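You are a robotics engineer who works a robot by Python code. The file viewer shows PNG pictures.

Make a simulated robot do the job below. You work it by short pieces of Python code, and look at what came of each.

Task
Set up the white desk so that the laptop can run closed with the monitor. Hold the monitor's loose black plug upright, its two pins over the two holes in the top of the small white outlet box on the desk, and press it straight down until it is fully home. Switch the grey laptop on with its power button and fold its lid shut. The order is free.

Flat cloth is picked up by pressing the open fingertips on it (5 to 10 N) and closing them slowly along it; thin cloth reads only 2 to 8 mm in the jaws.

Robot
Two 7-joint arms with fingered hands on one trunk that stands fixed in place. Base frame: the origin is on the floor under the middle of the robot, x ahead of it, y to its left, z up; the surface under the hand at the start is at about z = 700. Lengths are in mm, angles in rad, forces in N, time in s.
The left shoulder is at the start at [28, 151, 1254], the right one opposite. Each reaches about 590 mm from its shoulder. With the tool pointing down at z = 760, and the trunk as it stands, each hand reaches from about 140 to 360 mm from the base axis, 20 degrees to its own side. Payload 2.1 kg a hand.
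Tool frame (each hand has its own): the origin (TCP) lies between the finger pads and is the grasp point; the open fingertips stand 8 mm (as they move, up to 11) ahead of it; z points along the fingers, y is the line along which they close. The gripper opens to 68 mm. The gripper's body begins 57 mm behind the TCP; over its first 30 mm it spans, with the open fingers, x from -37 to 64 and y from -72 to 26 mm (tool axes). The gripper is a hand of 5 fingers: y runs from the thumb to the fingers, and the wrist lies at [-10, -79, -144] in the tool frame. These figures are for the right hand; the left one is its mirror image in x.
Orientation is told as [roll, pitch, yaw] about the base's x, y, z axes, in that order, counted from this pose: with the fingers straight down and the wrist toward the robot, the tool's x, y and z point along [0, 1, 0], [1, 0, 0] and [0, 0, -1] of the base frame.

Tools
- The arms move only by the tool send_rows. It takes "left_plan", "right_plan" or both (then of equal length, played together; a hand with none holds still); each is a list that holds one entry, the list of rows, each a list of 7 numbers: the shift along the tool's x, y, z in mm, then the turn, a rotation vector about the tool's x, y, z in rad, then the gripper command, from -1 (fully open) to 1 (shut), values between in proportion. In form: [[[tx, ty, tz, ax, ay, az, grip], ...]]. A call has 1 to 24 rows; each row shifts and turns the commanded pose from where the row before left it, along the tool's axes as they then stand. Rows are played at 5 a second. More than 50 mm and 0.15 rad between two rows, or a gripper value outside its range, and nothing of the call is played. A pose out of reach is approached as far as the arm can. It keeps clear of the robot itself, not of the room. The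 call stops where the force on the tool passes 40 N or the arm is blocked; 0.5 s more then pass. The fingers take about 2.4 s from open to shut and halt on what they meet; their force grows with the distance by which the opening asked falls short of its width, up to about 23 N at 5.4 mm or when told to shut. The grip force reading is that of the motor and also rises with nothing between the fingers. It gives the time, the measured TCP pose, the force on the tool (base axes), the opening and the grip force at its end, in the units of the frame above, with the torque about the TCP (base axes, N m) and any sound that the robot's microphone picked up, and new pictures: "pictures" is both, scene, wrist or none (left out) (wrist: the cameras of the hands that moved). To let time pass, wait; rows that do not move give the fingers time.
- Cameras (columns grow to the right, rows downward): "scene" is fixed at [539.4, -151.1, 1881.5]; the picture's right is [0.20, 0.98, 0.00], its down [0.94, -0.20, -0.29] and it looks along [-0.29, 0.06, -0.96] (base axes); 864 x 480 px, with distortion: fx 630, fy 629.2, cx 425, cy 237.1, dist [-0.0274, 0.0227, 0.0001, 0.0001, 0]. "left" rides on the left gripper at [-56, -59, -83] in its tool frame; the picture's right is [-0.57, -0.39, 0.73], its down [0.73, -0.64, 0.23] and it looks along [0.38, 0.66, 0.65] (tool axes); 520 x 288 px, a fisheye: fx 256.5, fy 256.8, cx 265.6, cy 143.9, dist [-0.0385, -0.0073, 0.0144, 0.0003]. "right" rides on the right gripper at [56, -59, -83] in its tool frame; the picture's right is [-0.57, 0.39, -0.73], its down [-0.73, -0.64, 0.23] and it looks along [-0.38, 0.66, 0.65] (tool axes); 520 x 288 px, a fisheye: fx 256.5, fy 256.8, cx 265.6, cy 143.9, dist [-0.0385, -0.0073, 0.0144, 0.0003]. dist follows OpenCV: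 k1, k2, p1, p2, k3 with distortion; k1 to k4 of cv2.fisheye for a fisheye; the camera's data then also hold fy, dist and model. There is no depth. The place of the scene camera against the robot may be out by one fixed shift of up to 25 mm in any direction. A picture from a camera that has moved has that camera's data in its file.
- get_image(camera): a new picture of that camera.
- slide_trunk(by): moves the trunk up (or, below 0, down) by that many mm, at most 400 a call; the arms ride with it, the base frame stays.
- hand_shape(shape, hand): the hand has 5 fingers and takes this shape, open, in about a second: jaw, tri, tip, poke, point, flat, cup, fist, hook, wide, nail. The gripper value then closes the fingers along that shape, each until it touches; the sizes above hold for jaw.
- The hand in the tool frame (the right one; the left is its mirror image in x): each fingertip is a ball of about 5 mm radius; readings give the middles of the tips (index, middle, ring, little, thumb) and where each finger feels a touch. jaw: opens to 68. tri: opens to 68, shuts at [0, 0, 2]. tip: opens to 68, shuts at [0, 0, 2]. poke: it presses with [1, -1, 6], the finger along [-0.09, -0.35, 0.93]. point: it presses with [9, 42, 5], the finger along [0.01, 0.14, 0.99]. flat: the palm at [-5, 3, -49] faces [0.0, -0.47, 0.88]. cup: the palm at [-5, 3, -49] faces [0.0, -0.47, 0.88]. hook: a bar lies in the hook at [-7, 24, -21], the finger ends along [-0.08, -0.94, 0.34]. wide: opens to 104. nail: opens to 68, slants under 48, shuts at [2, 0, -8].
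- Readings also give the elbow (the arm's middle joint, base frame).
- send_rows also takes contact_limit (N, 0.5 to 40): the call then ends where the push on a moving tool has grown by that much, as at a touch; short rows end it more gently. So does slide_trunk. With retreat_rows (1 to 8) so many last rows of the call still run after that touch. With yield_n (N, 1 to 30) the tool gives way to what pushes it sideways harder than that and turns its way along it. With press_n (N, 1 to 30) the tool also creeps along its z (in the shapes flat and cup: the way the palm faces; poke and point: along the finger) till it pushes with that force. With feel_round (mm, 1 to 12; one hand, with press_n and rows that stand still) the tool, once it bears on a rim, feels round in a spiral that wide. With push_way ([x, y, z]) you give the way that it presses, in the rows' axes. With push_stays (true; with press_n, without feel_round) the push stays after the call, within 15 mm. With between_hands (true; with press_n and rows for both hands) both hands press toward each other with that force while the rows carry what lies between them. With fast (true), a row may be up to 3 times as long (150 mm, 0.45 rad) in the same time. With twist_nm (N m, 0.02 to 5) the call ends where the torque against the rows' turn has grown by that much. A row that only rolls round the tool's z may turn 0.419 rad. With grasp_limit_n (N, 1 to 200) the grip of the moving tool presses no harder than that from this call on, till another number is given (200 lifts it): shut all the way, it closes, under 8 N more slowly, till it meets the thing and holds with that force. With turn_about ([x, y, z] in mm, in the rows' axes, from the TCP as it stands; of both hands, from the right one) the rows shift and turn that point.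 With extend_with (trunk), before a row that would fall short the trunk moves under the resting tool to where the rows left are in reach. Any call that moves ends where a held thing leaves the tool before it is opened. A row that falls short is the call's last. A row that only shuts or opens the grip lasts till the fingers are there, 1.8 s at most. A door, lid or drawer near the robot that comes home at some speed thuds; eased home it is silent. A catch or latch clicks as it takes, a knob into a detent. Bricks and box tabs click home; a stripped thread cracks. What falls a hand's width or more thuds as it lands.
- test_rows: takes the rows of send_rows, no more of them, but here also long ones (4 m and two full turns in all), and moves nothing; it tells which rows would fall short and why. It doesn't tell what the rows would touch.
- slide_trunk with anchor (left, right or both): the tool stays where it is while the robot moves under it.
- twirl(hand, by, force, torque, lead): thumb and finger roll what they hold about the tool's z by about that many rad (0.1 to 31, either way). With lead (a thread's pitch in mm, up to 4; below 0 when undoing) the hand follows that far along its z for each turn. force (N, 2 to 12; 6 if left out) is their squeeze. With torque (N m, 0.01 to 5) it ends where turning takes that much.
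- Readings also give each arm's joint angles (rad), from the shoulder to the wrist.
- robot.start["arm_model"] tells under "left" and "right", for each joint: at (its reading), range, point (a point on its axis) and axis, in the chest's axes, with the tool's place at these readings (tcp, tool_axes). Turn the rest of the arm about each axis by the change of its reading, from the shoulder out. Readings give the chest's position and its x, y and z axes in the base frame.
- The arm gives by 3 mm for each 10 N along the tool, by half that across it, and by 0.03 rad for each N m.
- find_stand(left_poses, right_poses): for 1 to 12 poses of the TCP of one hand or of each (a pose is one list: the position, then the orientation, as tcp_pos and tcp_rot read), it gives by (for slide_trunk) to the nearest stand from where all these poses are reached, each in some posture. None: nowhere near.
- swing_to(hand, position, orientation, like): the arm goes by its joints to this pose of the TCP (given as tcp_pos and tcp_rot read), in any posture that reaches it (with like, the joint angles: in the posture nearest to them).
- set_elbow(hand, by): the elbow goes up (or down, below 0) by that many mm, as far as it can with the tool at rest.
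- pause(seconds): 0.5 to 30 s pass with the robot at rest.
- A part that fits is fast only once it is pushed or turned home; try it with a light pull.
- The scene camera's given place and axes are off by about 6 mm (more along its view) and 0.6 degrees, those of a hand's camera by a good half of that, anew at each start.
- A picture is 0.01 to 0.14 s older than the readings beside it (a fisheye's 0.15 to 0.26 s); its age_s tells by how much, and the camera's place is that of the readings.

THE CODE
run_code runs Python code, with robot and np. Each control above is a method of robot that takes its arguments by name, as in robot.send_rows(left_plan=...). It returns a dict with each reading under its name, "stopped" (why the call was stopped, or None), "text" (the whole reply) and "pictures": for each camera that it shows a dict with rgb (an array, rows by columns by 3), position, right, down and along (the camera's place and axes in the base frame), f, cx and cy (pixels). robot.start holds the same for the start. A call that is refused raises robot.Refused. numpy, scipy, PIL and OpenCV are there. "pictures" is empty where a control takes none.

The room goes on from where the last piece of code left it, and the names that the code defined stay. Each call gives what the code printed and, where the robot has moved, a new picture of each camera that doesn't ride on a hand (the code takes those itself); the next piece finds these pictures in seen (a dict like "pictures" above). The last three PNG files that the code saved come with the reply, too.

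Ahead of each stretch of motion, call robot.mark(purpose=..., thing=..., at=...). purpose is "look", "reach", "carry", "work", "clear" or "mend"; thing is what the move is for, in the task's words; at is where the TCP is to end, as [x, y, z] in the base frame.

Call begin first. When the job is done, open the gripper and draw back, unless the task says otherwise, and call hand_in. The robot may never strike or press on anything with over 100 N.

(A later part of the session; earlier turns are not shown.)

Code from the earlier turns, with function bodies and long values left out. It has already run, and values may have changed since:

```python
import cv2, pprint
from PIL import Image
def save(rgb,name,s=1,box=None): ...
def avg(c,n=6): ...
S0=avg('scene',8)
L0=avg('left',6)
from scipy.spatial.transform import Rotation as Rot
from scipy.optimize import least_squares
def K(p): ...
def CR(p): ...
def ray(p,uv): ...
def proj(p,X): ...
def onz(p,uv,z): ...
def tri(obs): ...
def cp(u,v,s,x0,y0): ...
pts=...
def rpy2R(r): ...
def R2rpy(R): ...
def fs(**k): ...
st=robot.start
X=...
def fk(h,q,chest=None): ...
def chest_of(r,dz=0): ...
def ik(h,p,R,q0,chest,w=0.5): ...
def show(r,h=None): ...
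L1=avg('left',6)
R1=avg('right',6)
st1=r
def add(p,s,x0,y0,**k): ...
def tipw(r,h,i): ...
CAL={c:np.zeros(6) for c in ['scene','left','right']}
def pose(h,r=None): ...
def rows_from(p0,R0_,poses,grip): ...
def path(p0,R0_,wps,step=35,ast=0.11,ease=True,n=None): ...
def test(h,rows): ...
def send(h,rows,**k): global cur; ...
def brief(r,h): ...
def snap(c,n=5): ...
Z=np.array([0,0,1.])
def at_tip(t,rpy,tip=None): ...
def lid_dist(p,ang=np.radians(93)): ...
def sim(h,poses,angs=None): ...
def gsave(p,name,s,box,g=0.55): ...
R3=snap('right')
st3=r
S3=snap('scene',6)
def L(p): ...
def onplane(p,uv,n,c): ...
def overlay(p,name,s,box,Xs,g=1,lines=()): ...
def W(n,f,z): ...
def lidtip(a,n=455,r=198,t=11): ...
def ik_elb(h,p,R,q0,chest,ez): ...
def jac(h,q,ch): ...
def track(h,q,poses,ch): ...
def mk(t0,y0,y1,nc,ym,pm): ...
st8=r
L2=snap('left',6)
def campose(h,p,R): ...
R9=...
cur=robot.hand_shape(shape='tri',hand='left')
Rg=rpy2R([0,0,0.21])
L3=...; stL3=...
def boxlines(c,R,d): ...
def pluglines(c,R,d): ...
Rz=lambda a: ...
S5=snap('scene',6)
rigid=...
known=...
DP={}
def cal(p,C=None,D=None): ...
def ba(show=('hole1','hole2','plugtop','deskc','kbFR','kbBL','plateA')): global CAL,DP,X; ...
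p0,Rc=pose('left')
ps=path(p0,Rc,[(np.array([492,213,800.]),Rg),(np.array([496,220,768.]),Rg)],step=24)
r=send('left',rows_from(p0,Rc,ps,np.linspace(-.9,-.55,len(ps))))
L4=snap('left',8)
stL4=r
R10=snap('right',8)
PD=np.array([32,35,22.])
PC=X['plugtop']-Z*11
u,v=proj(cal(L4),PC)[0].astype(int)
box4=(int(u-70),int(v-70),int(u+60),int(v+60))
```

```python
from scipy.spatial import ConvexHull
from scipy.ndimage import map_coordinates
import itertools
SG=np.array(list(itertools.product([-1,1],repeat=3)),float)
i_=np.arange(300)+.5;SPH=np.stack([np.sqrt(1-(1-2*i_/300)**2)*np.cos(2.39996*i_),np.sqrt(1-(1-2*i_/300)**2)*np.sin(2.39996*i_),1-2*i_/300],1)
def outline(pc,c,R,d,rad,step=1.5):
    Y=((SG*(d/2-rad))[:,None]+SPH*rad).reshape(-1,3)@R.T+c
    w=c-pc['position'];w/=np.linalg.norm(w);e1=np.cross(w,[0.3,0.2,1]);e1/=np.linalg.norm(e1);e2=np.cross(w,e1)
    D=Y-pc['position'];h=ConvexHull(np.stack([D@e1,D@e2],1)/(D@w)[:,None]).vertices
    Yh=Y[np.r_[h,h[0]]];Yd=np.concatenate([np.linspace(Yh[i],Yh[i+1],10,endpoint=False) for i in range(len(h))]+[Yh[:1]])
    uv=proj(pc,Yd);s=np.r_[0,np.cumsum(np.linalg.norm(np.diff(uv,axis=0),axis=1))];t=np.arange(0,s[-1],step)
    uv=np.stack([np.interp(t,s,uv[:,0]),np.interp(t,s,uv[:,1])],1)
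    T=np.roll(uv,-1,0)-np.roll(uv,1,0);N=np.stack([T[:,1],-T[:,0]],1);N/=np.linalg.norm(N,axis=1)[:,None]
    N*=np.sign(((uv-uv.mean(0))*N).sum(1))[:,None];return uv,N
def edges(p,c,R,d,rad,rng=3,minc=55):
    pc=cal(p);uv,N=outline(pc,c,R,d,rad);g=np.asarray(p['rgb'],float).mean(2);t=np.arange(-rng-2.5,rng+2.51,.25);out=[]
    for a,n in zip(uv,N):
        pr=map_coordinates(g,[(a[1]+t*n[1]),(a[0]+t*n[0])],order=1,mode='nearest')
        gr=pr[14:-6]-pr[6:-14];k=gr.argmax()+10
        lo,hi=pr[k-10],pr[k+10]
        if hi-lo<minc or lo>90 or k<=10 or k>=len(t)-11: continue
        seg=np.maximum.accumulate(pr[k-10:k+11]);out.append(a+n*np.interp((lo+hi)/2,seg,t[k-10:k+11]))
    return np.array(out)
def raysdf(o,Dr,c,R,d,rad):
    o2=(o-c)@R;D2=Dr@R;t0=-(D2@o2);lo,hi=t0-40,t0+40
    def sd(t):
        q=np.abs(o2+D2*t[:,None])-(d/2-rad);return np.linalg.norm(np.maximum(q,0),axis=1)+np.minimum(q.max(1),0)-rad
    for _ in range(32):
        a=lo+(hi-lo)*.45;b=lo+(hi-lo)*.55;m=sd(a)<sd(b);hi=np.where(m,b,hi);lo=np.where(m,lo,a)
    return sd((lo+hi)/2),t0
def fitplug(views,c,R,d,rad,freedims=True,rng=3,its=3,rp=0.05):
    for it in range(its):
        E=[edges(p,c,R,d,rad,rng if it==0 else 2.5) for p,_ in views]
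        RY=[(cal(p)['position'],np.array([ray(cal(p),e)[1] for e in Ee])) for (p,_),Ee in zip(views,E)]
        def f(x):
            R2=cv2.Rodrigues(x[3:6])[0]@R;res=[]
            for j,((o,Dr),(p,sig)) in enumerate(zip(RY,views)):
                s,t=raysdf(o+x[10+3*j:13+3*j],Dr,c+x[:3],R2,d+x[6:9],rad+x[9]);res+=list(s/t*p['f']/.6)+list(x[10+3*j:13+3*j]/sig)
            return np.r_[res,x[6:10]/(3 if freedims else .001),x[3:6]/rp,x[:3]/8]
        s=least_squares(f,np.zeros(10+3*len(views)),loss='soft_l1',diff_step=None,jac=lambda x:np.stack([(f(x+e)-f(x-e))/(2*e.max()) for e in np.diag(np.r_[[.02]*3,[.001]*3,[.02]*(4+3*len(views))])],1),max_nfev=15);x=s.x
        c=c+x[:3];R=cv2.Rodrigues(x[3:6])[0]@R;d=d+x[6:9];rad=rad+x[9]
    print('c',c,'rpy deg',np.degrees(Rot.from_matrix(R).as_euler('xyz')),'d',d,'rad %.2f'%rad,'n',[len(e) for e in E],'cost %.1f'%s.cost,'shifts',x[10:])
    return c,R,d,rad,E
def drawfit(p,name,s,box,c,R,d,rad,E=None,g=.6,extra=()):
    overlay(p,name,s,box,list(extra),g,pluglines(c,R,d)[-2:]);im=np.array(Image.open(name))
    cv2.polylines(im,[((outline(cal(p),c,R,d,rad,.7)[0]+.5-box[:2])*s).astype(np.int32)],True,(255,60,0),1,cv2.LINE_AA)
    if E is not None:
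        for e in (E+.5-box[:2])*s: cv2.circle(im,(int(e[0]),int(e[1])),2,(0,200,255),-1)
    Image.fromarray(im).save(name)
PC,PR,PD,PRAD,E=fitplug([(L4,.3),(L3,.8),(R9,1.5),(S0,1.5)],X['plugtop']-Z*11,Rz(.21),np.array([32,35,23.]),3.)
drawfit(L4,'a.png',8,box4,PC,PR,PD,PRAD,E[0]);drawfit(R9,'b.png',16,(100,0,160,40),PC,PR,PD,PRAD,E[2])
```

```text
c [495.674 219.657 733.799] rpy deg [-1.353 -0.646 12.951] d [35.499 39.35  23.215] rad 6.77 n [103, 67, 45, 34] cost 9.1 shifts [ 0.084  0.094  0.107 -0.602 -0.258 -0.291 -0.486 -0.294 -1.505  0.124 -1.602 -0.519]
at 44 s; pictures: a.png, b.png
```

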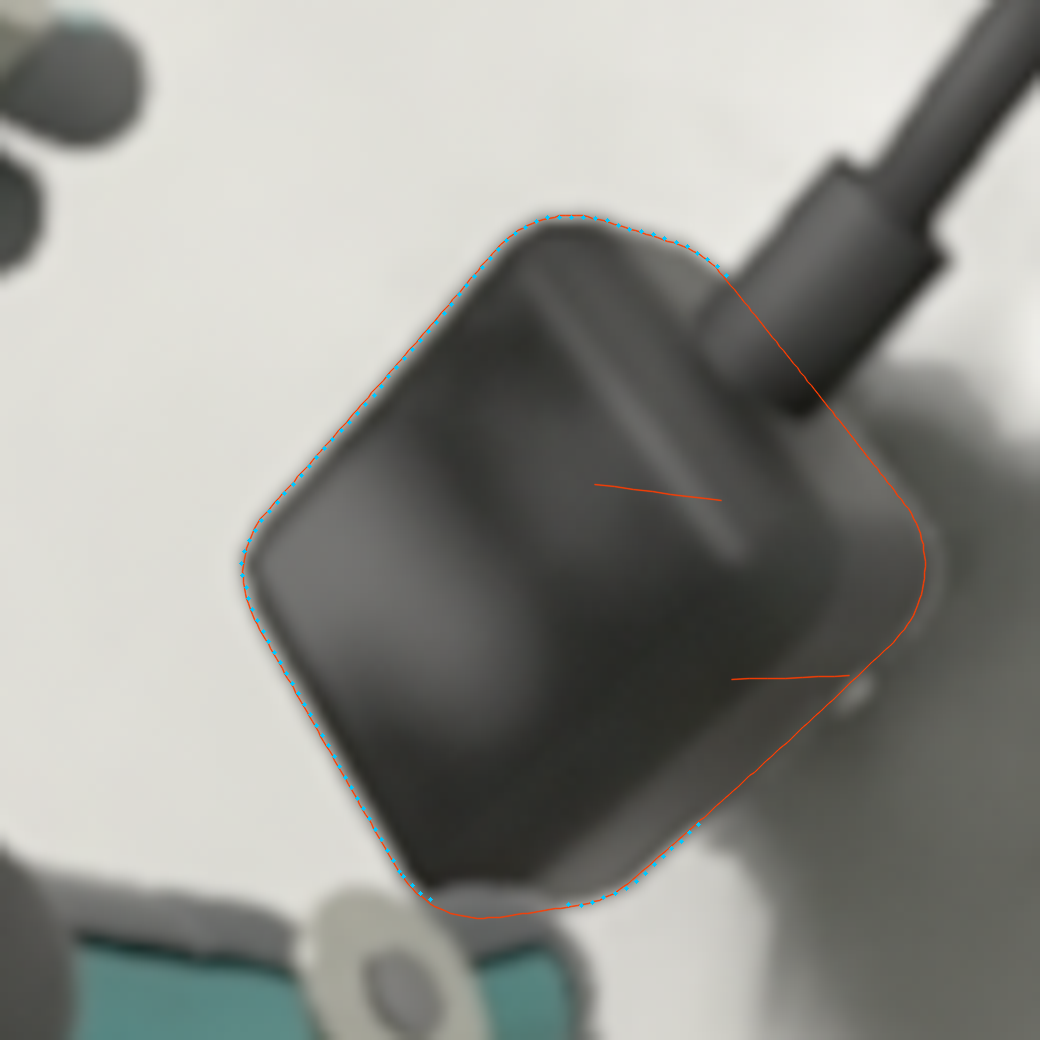

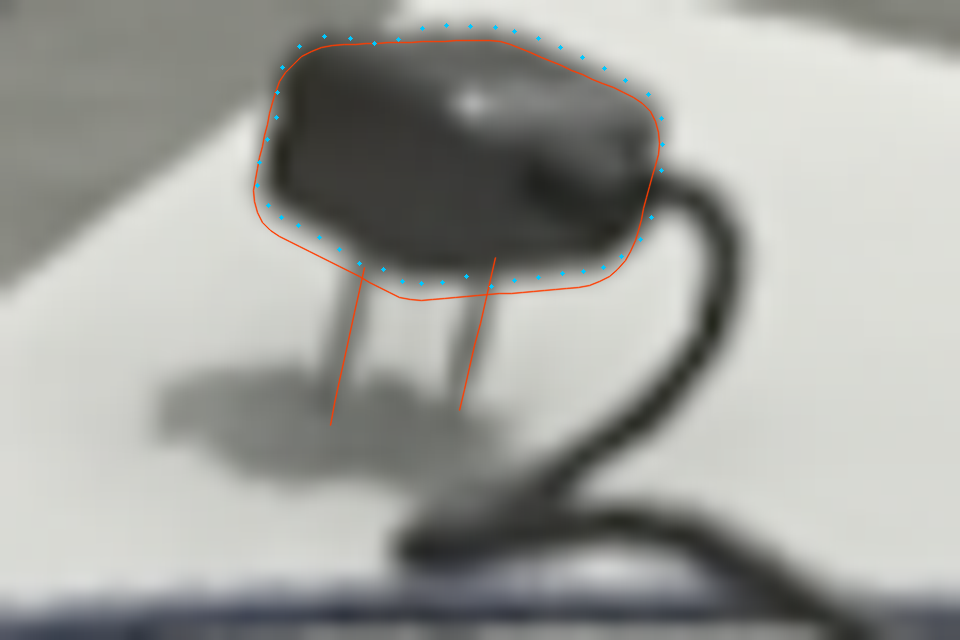

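```python
def now():
    global cur
    r=robot.get_image(camera='left')
    if 'left_tcp_pos' in r: cur=r
    return r
r=now();print([k for k in r]);print(r.get('left_tcp_pos'),r.get('left_tcp_rot'))
pr,Rr=pose('left',stL3);print(Rr.T@(L3['position']-pr));pr,Rr=pose('left',stL4);print(Rr.T@(L4['position']-pr))
p0,Rc=pose('left');Rg=rpy2R([0,0,0.226]);G=np.array([495.3,219.9,737.])
robot.mark(purpose='reach',thing="the monitor's black plug",at=G.tolist())
ps=path(p0,Rc,[(G,Rg)],step=9)
r=send('left',rows_from(p0,Rc,ps,-.5));brief(r,'left')
L5=snap('left',6);stL5=now();print(pose('left')[0])
c5=fitplug([(L5,.1)],PC,PR,PD,PRAD,freedims=False,rng=6,rp=.01)
p0,Rc=pose('left');print('plug in tool',Rc.T@(c5[0]-p0))
drawfit(L5,'a.png',6,(210,110,370,270),*c5[:4],c5[4][0],extra=[tipw(cur,'left',i) for i in (0,1,4)])
```

```text
['stopped', 'text', 'taken', 'pictures']
None None
[-56.62  -57.749 -81.026]
[-56.084 -57.558 -81.477]
stopped None t 44.9
   left_tcp_pos [492.9, 222.5, 737.3]
   left_tcp_rot [0.001, 0.004, 0.223]
   left_force [-1.0, 0.0, 0.6]
   left_ft_torque [0.01, 0.01, 0.01]
   left_finger_gap 50.4
   left_gripper_force 0.0
   left_shape tri
   left_fingertips [[-6.0, 29.8, 3.3], [6.1, 29.8, 2.9], [16.6, -4.8, -36.1], [23.7, -5.5, -41.6], [-0.5, -30.4, 2.0]]
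   left_joint angles [1.319, 0.764, -1.222, 1.283, 0.813, -1.052, 0.824]
   left_elbow [222.9, 286.3, 900.5]
   left joints allow a turn about the tool's z of [1.047, -1.047]
   chest position [41.6, -1.3, 962.8]
[492.9 222.5 737.3]
c [495.357 220.815 728.151] rpy deg [-0.984  0.296 13.485] d [35.499 39.35  23.215] rad 6.77 n [138] cost 9.0 shifts [-0.  0.  0.]
plug in tool [-2.195  2.06   9.139]
at 45 s; pictures: scene, a.png
```

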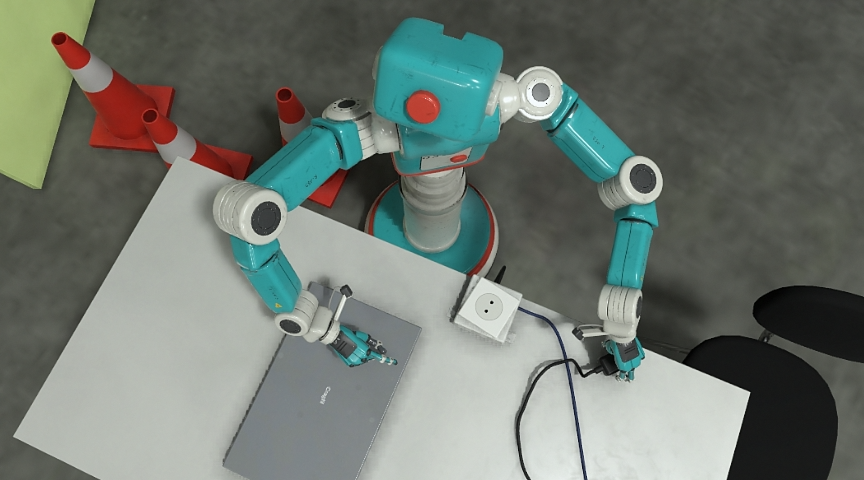

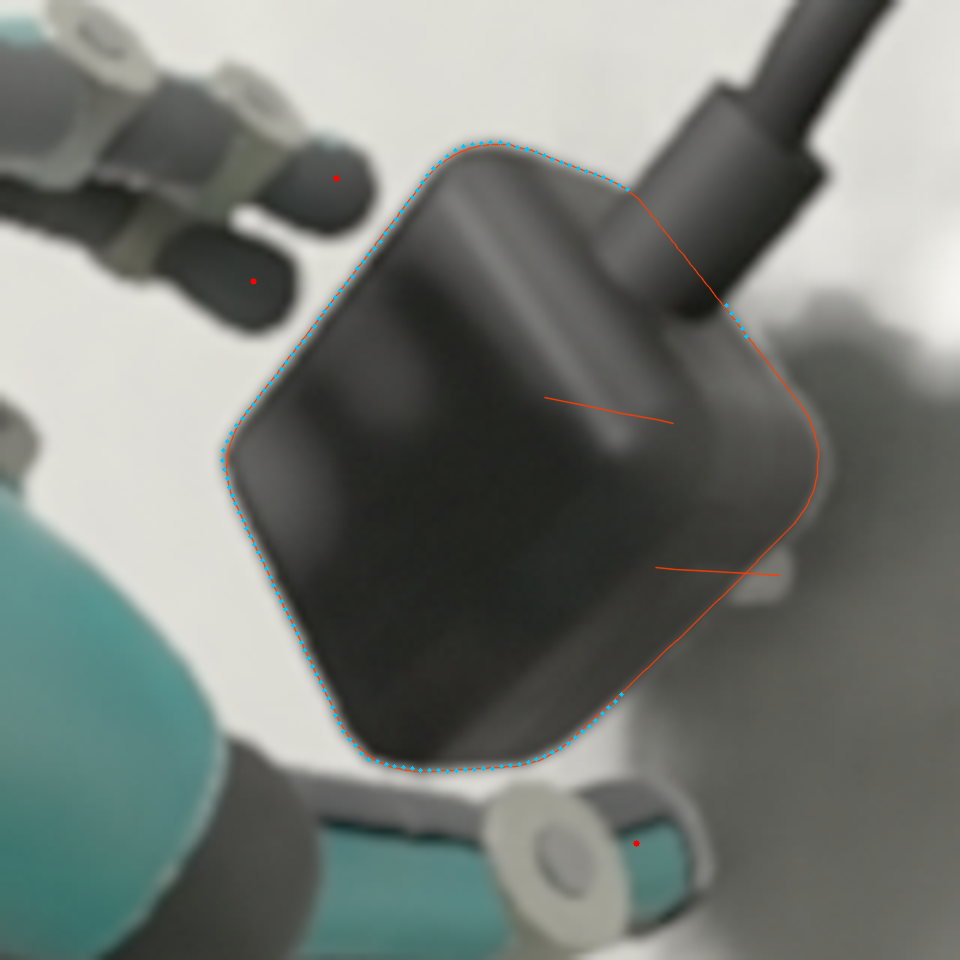

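```python
for p,s in [(L0,st),(L1,st1),(L2,st8),(L3,stL3),(L4,stL4),(L5,cur)]:
    pr,Rr=pose('left',s);print(Rr.T@(p['position']-pr),Rot.from_matrix(Rr.T@CR(p)).as_rotvec(),p['position'])
stL5=cur
print(robot.get_image(camera='left')['text'])
R11=snap('right',8)
c6=fitplug([(L5,1.5),(L4,1.5),(L3,1.5),(R9,2),(S0,2)],PC-Z*1.5,PR,PD,PRAD,rng=6)
overlay(R11,'b.png',20,(100,0,160,40),[tipw(cur,'left',i) for i in (0,1,4)],.6,pluglines(PC,PR,PD)[-2:])
```

```text
[-55.159 -58.138 -82.597] [-0.855 -0.69  -2.205] [ 356.    -6.6 1458.2]
[-54.562 -55.437 -82.599] [-0.856 -0.689 -2.206] [ 355.9   -5.4 1259.1]
[-55.2   -56.437 -81.31 ] [-0.854 -0.69  -2.207] [ 356.4   -5.  1169.2]
[-56.62  -57.749 -81.026] [-0.859 -0.688 -2.209] [420.1 112.4 938.8]
[-56.084 -57.558 -81.477] [-0.851 -0.693 -2.207] [451.4 152.3 851.5]
[-54.989 -57.721 -80.225] [-0.854 -0.693 -2.206] [449.1 156.1 817.7]
taken
c [495.983 220.662 733.203] rpy deg [-0.947 -0.265 13.18 ] d [35.653 39.476 23.355] rad 6.90 n [32, 102, 68, 44, 34] cost 12.9 shifts [ 0.404 -0.471  4.991  0.237  0.917 -0.159 -0.529  0.434 -0.298 -0.724 -0.587 -1.767  0.473 -0.832 -0.445]
at 45 s; pictures: b.png
```

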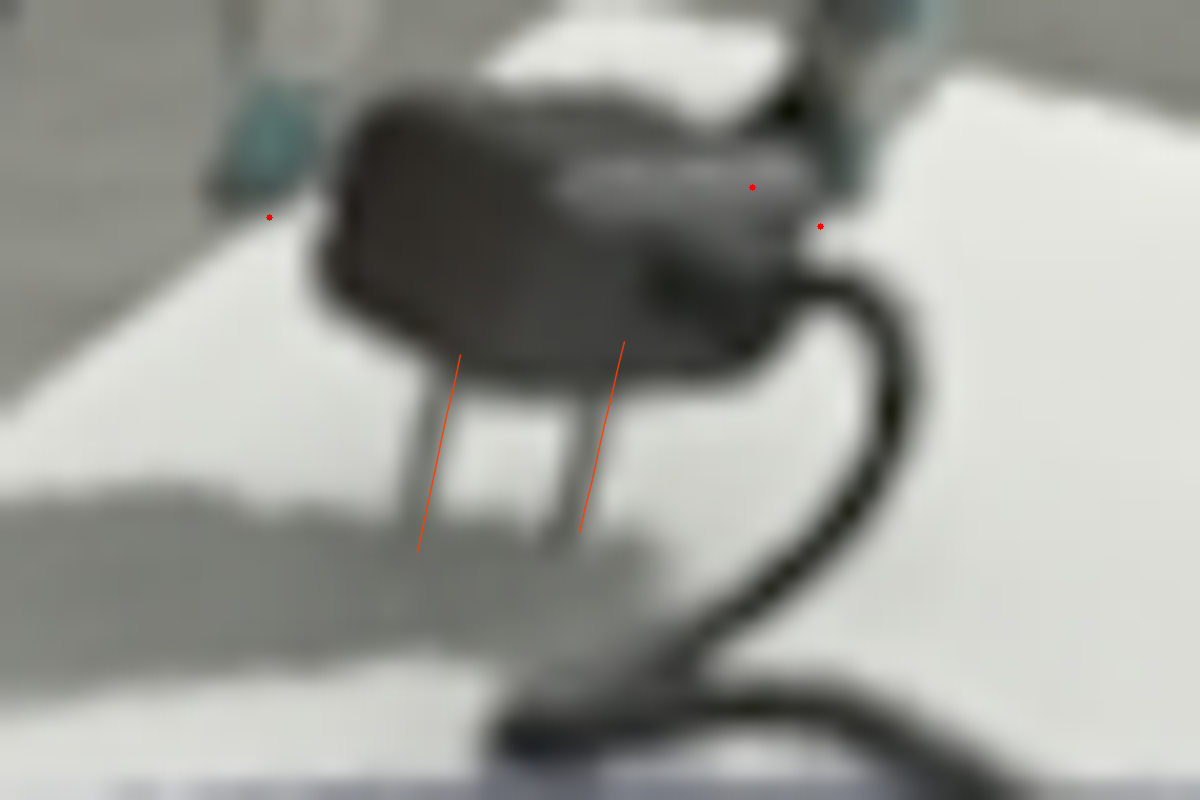

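```python
La=snap('left',3);print(La['age_s'],La['position'],np.abs(La['rgb']-L5['rgb']).mean())
cur=robot.pause(seconds=0.5);brief(cur,'left')
L6=snap('left',6);stL6=cur;print(L6['age_s'],L6['position'],np.abs(L6['rgb']-L5['rgb']).mean())
R11=snap('right',6)
overlay(R11,'b.png',20,(100,0,160,40),[tipw(cur,'left',i) for i in (0,1,4)],.6,pluglines(PC,PR,PD)[-2:])
drawfit(L6,'a.png',6,(210,110,370,270),PC,PR,PD,PRAD,extra=[tipw(cur,'left',i) for i in (0,1,4)])
```

```text
0.199 [449.1 156.1 817.7] 0.7484682900047485
stopped None t 45.4
   left_tcp_pos [492.9, 222.5, 737.4]
   left_tcp_rot [0.001, 0.004, 0.223]
   left_force [0.0, -0.6, 0.1]
   left_mean force [-0.08, -0.03, 0.0]
   left_ft_torque [0.0, 0.0, 0.0]
   left_finger_gap 50.4
   left_gripper_force 0.1
   left_shape tri
   left_fingertips [[-6.0, 29.8, 3.3], [6.1, 29.8, 2.9], [16.6, -4.8, -36.1], [23.7, -5.5, -41.6], [-0.5, -30.4, 2.0]]
   left_joint angles [1.319, 0.764, -1.222, 1.283, 0.815, -1.054, 0.822]
   left_elbow [222.9, 286.3, 900.5]
   chest position [41.6, -1.3, 962.8]
0.208 [449.1 156.1 817.8] 10.32342080662393
at 45 s; pictures: scene, b.png, a.png
```

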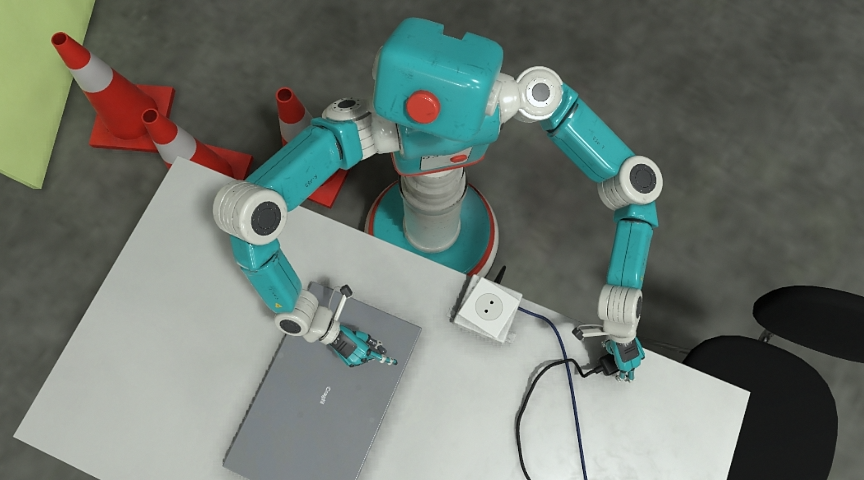

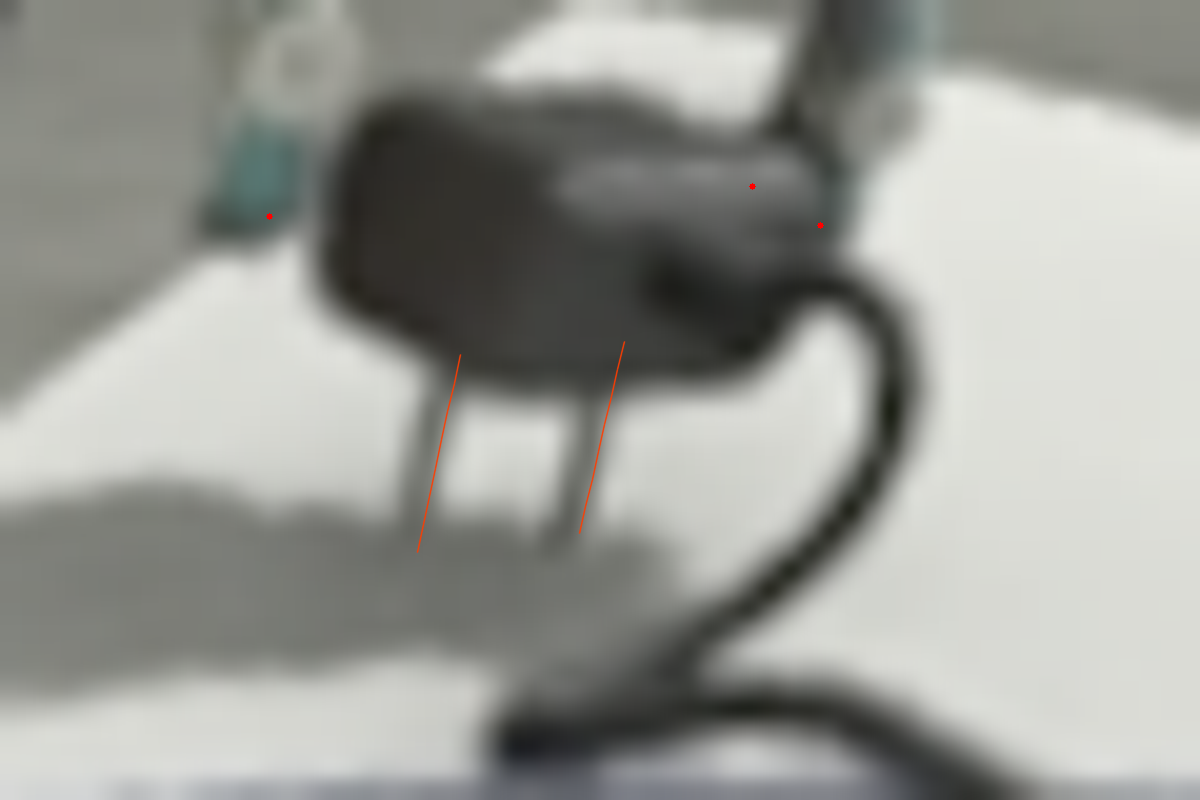

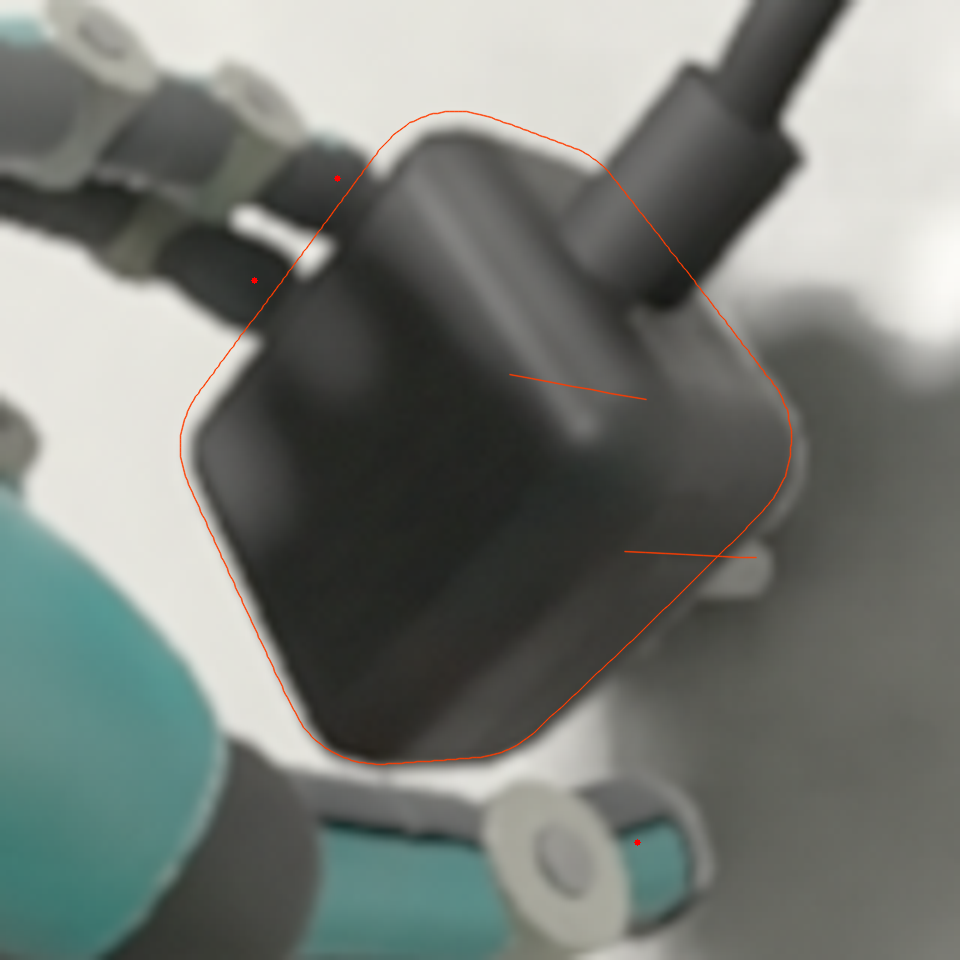

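```python
pr,Rr=pose('left',stL3);MP=Rr.T@(L3['position']-pr);MR=Rr.T@CR(L3)
KEEP=[]
def toolcam(p):
    q=dict(p);q['position']=MP.copy();q['right'],q['down'],q['along']=MR.T;KEEP.append(q);return q
T6=toolcam(L6);p0,Rc=pose('left')
c0,R0t=Rc.T@(PC-p0)+[0,-1,1.5],Rc.T@PR
ct,Rt,_,_,E=fitplug([(T6,.05)],c0,R0t,PD,PRAD,freedims=False,rng=4,rp=.01)
drawfit(T6,'a.png',6,(210,110,370,270),ct,Rt,PD,PRAD,E[0],extra=[cur['left_fingertips'][i] for i in (0,1,4)])
```

```text
c [-3.361  1.903  4.723] rpy deg [179.21   -0.358  88.798] d [35.499 39.35  23.215] rad 6.77 n [123] cost 12.0 shifts [ 0. -0. -0.]
at 45 s; pictures: a.png
```

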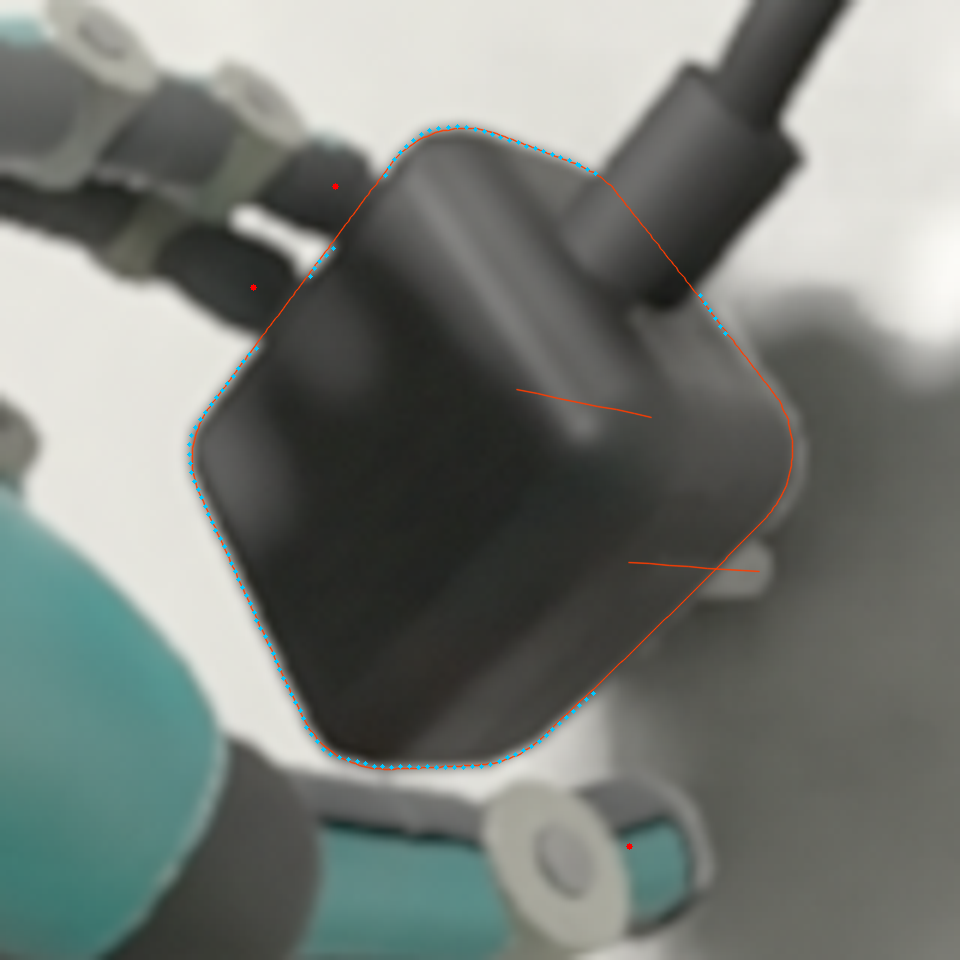

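```python
rows=[[-1.6,1.1,0.4,0,0,-0.005,-.45],[-1.4,0.9,0.3,0,0,-0.005,-.35],[0,0,0,0,0,0,-.25],[0,0,0,0,0,0,-.15],[0,0,0,0,0,0,-.05],[0,0,0,0,0,0,.05],[0,0,0,0,0,0,1],[0,0,0,0,0,0,1]]
r=send('left',rows);brief(r,'left')
L7=snap('left',6);stL7=r;T7=toolcam(L7)
ct,Rt,_,_,E=fitplug([(T7,.05)],np.array([-.4,0,4.]),Rt,PD,PRAD,freedims=False,rng=6,rp=.03,its=4)
drawfit(T7,'a.png',6,(200,110,360,270),ct,Rt,PD,PRAD,E[0],extra=[cur['left_fingertips'][i] for i in (0,1,4)])
R12=snap('right',6)
overlay(R12,'b.png',20,(100,0,160,40),[tipw(cur,'left',i) for i in (0,1,4)],.6,pluglines(PC,PR,PD)[-2:])
```

```text
stopped None t 47.8
   left_tcp_pos [497.1, 220.1, 736.9]
   left_tcp_rot [0.002, 0.003, 0.231]
   left_force [-0.3, -0.2, -0.4]
   left_mean force [0.01, -0.04, -0.05]
   left_ft_torque [-0.02, 0.0, 0.01]
   left_finger_gap 23.8
   left_gripper_force 23.0
   left_shape tri
   left_fingertips [[-7.2, 21.5, 2.5], [5.6, 21.3, 2.1], [16.0, -5.0, -41.1], [24.7, -6.4, -45.0], [0.2, -19.1, 2.2]]
   left_touch [[-6.5, 19.7, 1.4], [4.4, 19.7, 2.4], None, None, [-0.1, -17.0, 2.1]]
   left_joint angles [1.325, 0.744, -1.222, 1.257, 0.808, -1.056, 0.827]
   left_elbow [223.3, 281.2, 900.0]
   left joints allow a turn about the tool's z of [1.047, -1.047]
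   chest position [41.7, -1.3, 962.8]
c [-0.55   0.539  4.36 ] rpy deg [179.542   0.496  89.162] d [35.499 39.35  23.215] rad 6.77 n [71] cost 3.5 shifts [0. 0. 0.]
at 48 s; pictures: scene, a.png, b.png
```

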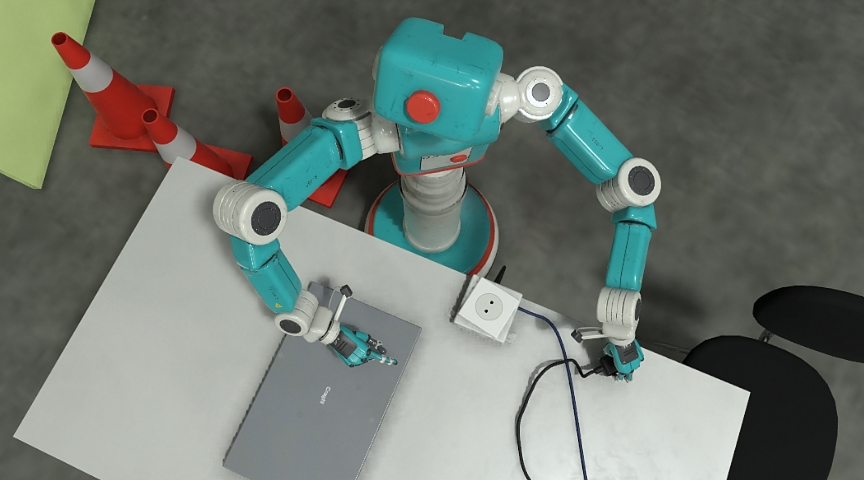

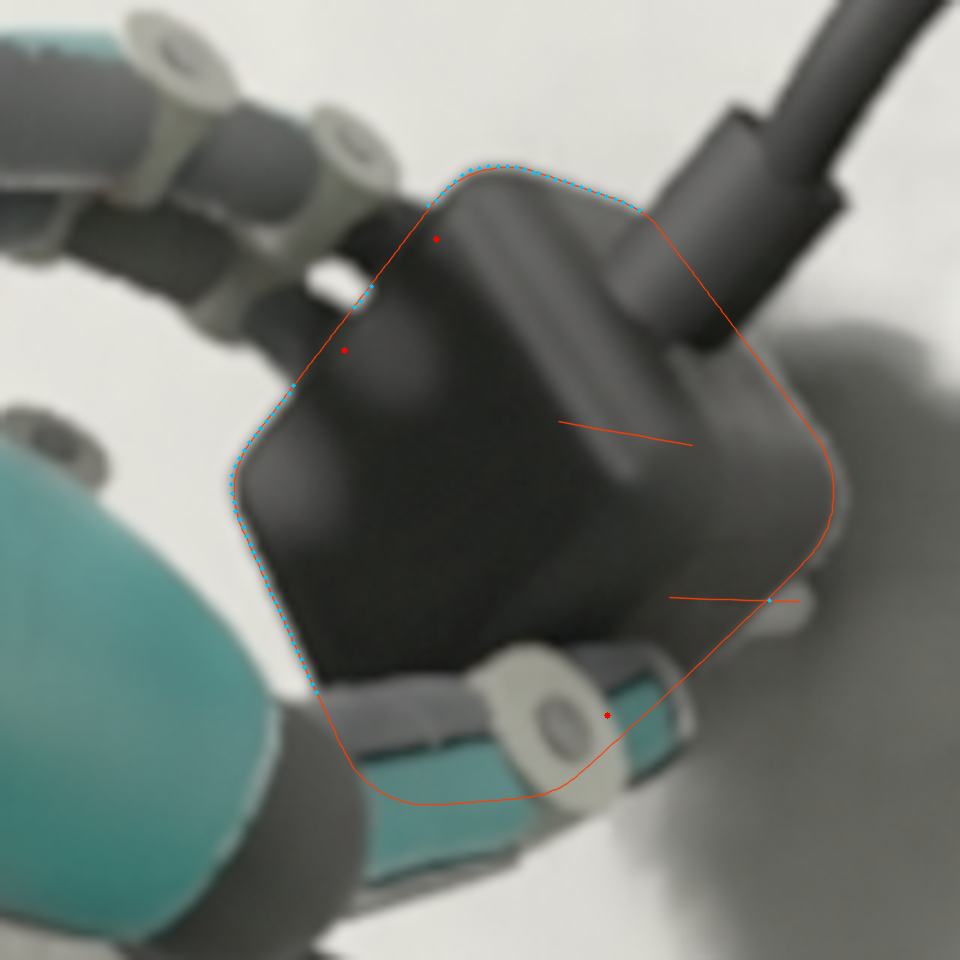

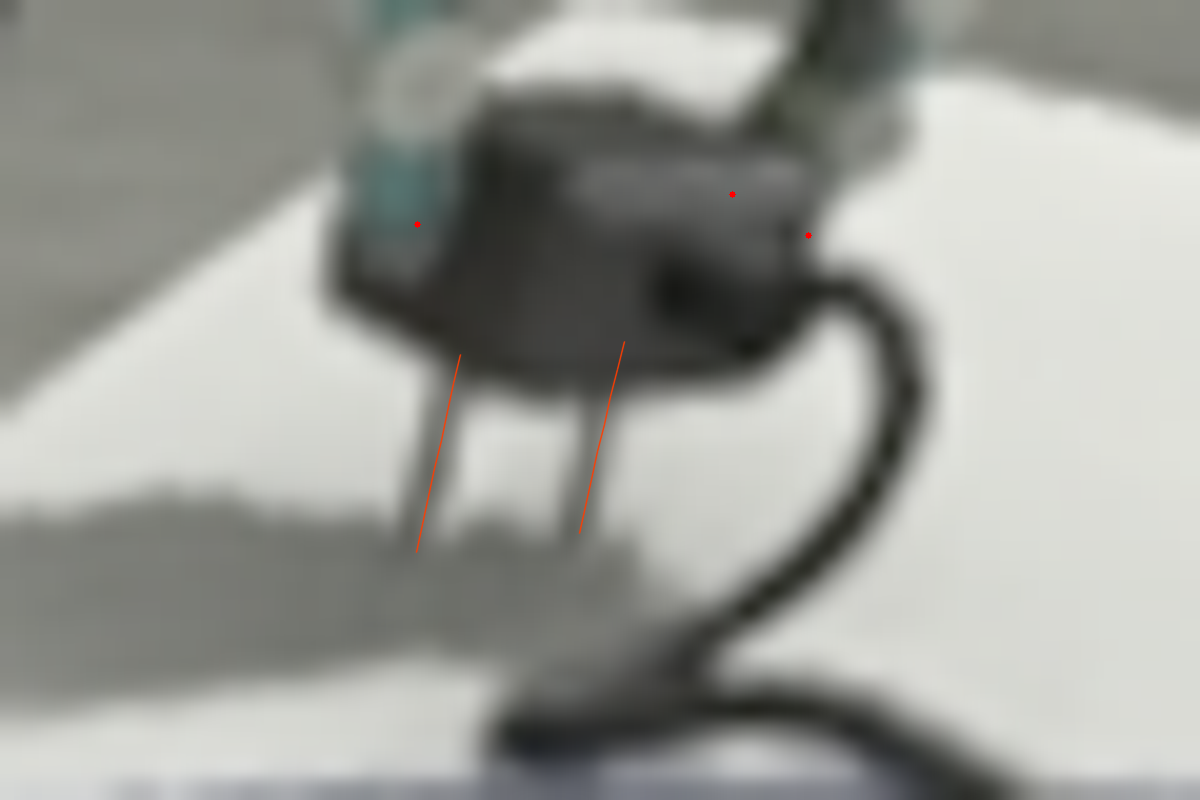

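```python
cl2=[(1030,668),(1045,645),(1060,633),(1080,645),(1100,660),(1113,664),(1130,648),(1152,612),(1168,570),(1175,520),(1172,470),(1164,420),(1145,385),(1110,350),(1085,338),(1060,320),(1025,300),(990,281),(950,276),(925,258)]
cr9=np.array([(285,24),(292,33),(286,48),(270,59),(252,68),(270,67),(288,66),(305,77),(340,98),(380,117),(420,128),(460,137),(490,138),(520,131),(548,128),(562,117),(575,113)],float)
s=np.r_[0,np.cumsum(np.linalg.norm(np.diff(cr9,axis=0),axis=1))];t=np.linspace(0,s[-1],200);cr=np.stack([np.interp(t,s,cr9[:,0]),np.interp(t,s,cr9[:,1])],1)
C3=[]
for u,v in cl2:
    best=None
    for a in cr:
        Y,res=tri([(cal(L2),cp(u,v,3,0,0)),(cal(R9),cp(*a,2,0,0))]);e=np.abs(res).sum()+max(0,700-Y[2])*.3+max(0,Y[2]-738)*.3
        if best is None or e<best[0]: best=(e,Y)
    C3.append(best[1]);print(best[1].round(),round(best[0],1),onz(cal(L2),cp(u,v,3,0,0),704).round())
C3=np.array(C3);print('len',np.linalg.norm(np.diff(C3,axis=0),axis=1).sum())
gsave(R9,'a.png',8,(220,10,350,100),.5);gsave(L2,'b.png',8,(240,30,370,130),.5)
```

```text
[516. 213. 698.] 0.9 [514. 210. 704.]
[515. 186. 716.] 0.0 [519. 192. 704.]
[507. 165. 736.] 0.0 [518. 178. 704.]
[501. 170. 706.] 0.0 [502. 171. 704.]
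[482. 163. 711.] 0.1 [484. 166. 704.]
[475. 157. 711.] 0.2 [476. 160. 704.]
[472. 139. 721.] 0.0 [477. 144. 704.]
[478. 112. 729.] 0.1 [484. 119. 704.]
[490.  89. 727.] 0.0 [497.  94. 704.]
[513.  67. 719.] 0.4 [518.  70. 704.]
[539.  49. 713.] 0.0 [543.  50. 704.]
[567.  31. 713.] 0.3 [571.  31. 704.]
[596.  24. 710.] 0.1 [599.  24. 704.]
[635.  24. 709.] 0.3 [638.  24. 704.]
[658.  30. 708.] 0.0 [661.  30. 704.]
[683.  33. 710.] 0.0 [687.  33. 704.]
[722.  41. 708.] 0.3 [725.  41. 704.]
[759.  48. 710.] 0.2 [764.  49. 704.]
[802.  69. 705.] 0.2 [802.  69. 704.]
[831.  72. 712.] 0.4 [839.  73. 704.]
len 570.7475460368137
at 48 s; pictures: a.png, b.png
```

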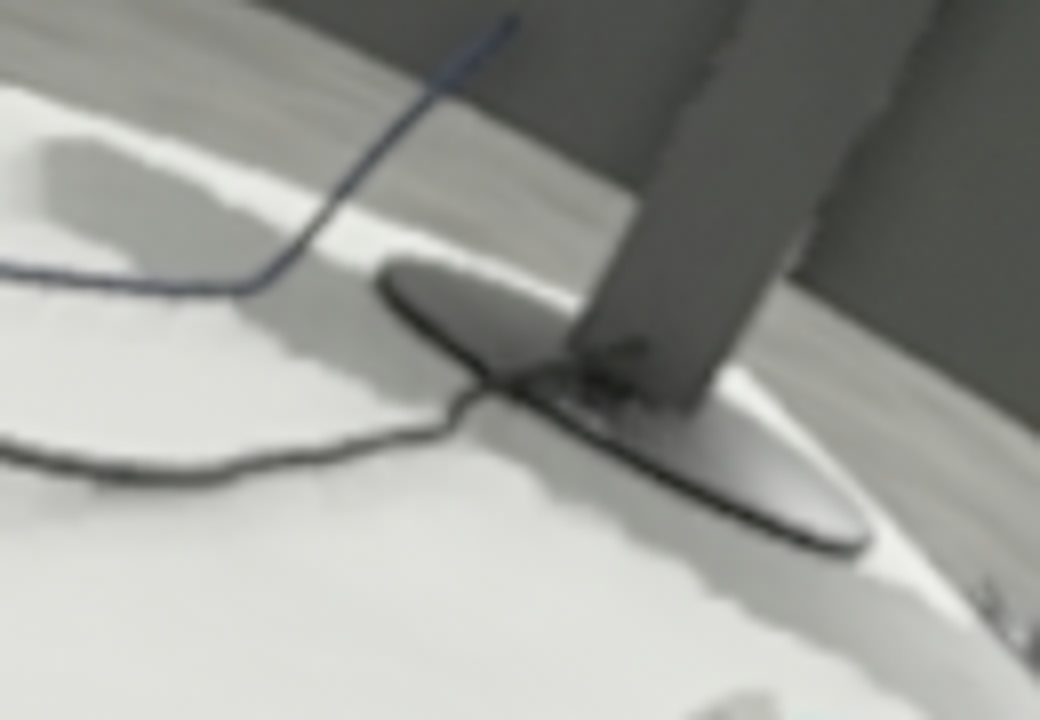

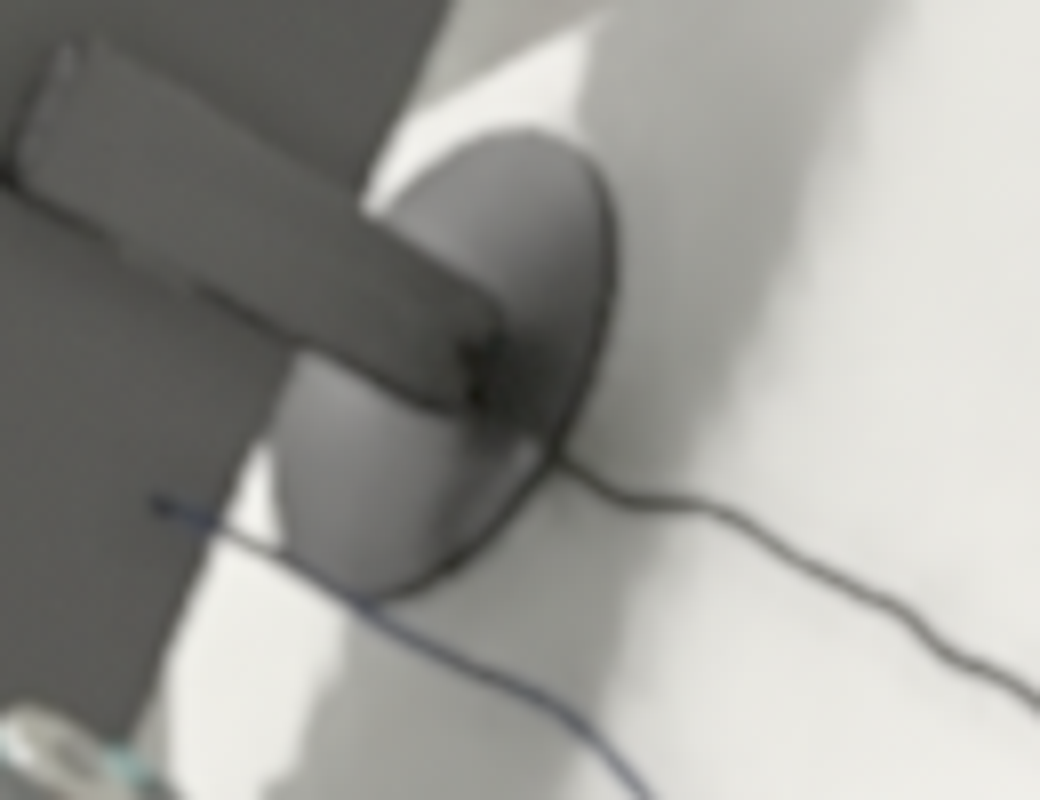

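```python
OUT=(X['hole1']+X['hole2'])/2;print(OUT)
robot.mark(purpose='carry',thing="the monitor's black plug",at=[float(OUT[0]),float(OUT[1]),782.])
p0,Rc=pose('left')
ps=path(p0,Rc,[(p0+[-4,-4,28],Rc),(np.array([450,150,795.]),rpy2R([0,0,-.2])),(np.array([388,52,797.]),rpy2R([0,0,-.75]))],step=22,ast=.1)
rows=rows_from(p0,Rc,ps,1)+[[0,0,0,0,0,0,1]]*2;print(len(rows))
t=robot.test_rows(left_plan=[rows])['text'];print(t)
if t.startswith('every'):
    r=send('left',rows);brief(r,'left')
    L8=snap('left',6);stL8=r;R13=snap('right',6)
    save(L8['rgb'],'l.png',3);save(R13['rgb'],'r.png',3)
```

```text
[352.127  28.575 742.956]
16
every row is in reach
left fingertips at the last pose, as now bent (base frame): [[398.0, 32.0, 794.0], [406.0, 40.0, 794.0], [395.0, 66.0, 837.0], [399.0, 73.0, 841.0], [374.0, 64.0, 794.0]]
stopped None t 51.1
   left_tcp_pos [387.9, 48.5, 797.6]
   left_tcp_rot [0.001, -0.006, -0.75]
   left_force [3.1, 0.5, -0.5]
   left_mean force [2.32, 0.65, -0.57]
   left_ft_torque [-0.01, -0.14, 0.09]
   left_finger_gap 25.0
   left_gripper_force 22.7
   left_shape tri
   left_fingertips [[-4.0, 20.7, 1.9], [3.4, 21.8, 2.2], [16.0, -2.7, -43.1], [23.7, -4.2, -47.0], [3.1, -19.2, 2.0]]
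   left_touch [[-3.9, 18.8, 3.0], [3.6, 19.1, 1.8], None, None, [2.9, -17.1, 1.9]]
   left_joint angles [1.393, 0.757, -1.223, 1.962, 1.115, -1.154, 0.426]
   left_elbow [225.5, 284.3, 910.9]
   left joints allow a turn about the tool's z of [2.269, -3.142]
   chest position [42.9, -1.3, 964.1]
at 51 s; pictures: scene, l.png, r.png
```

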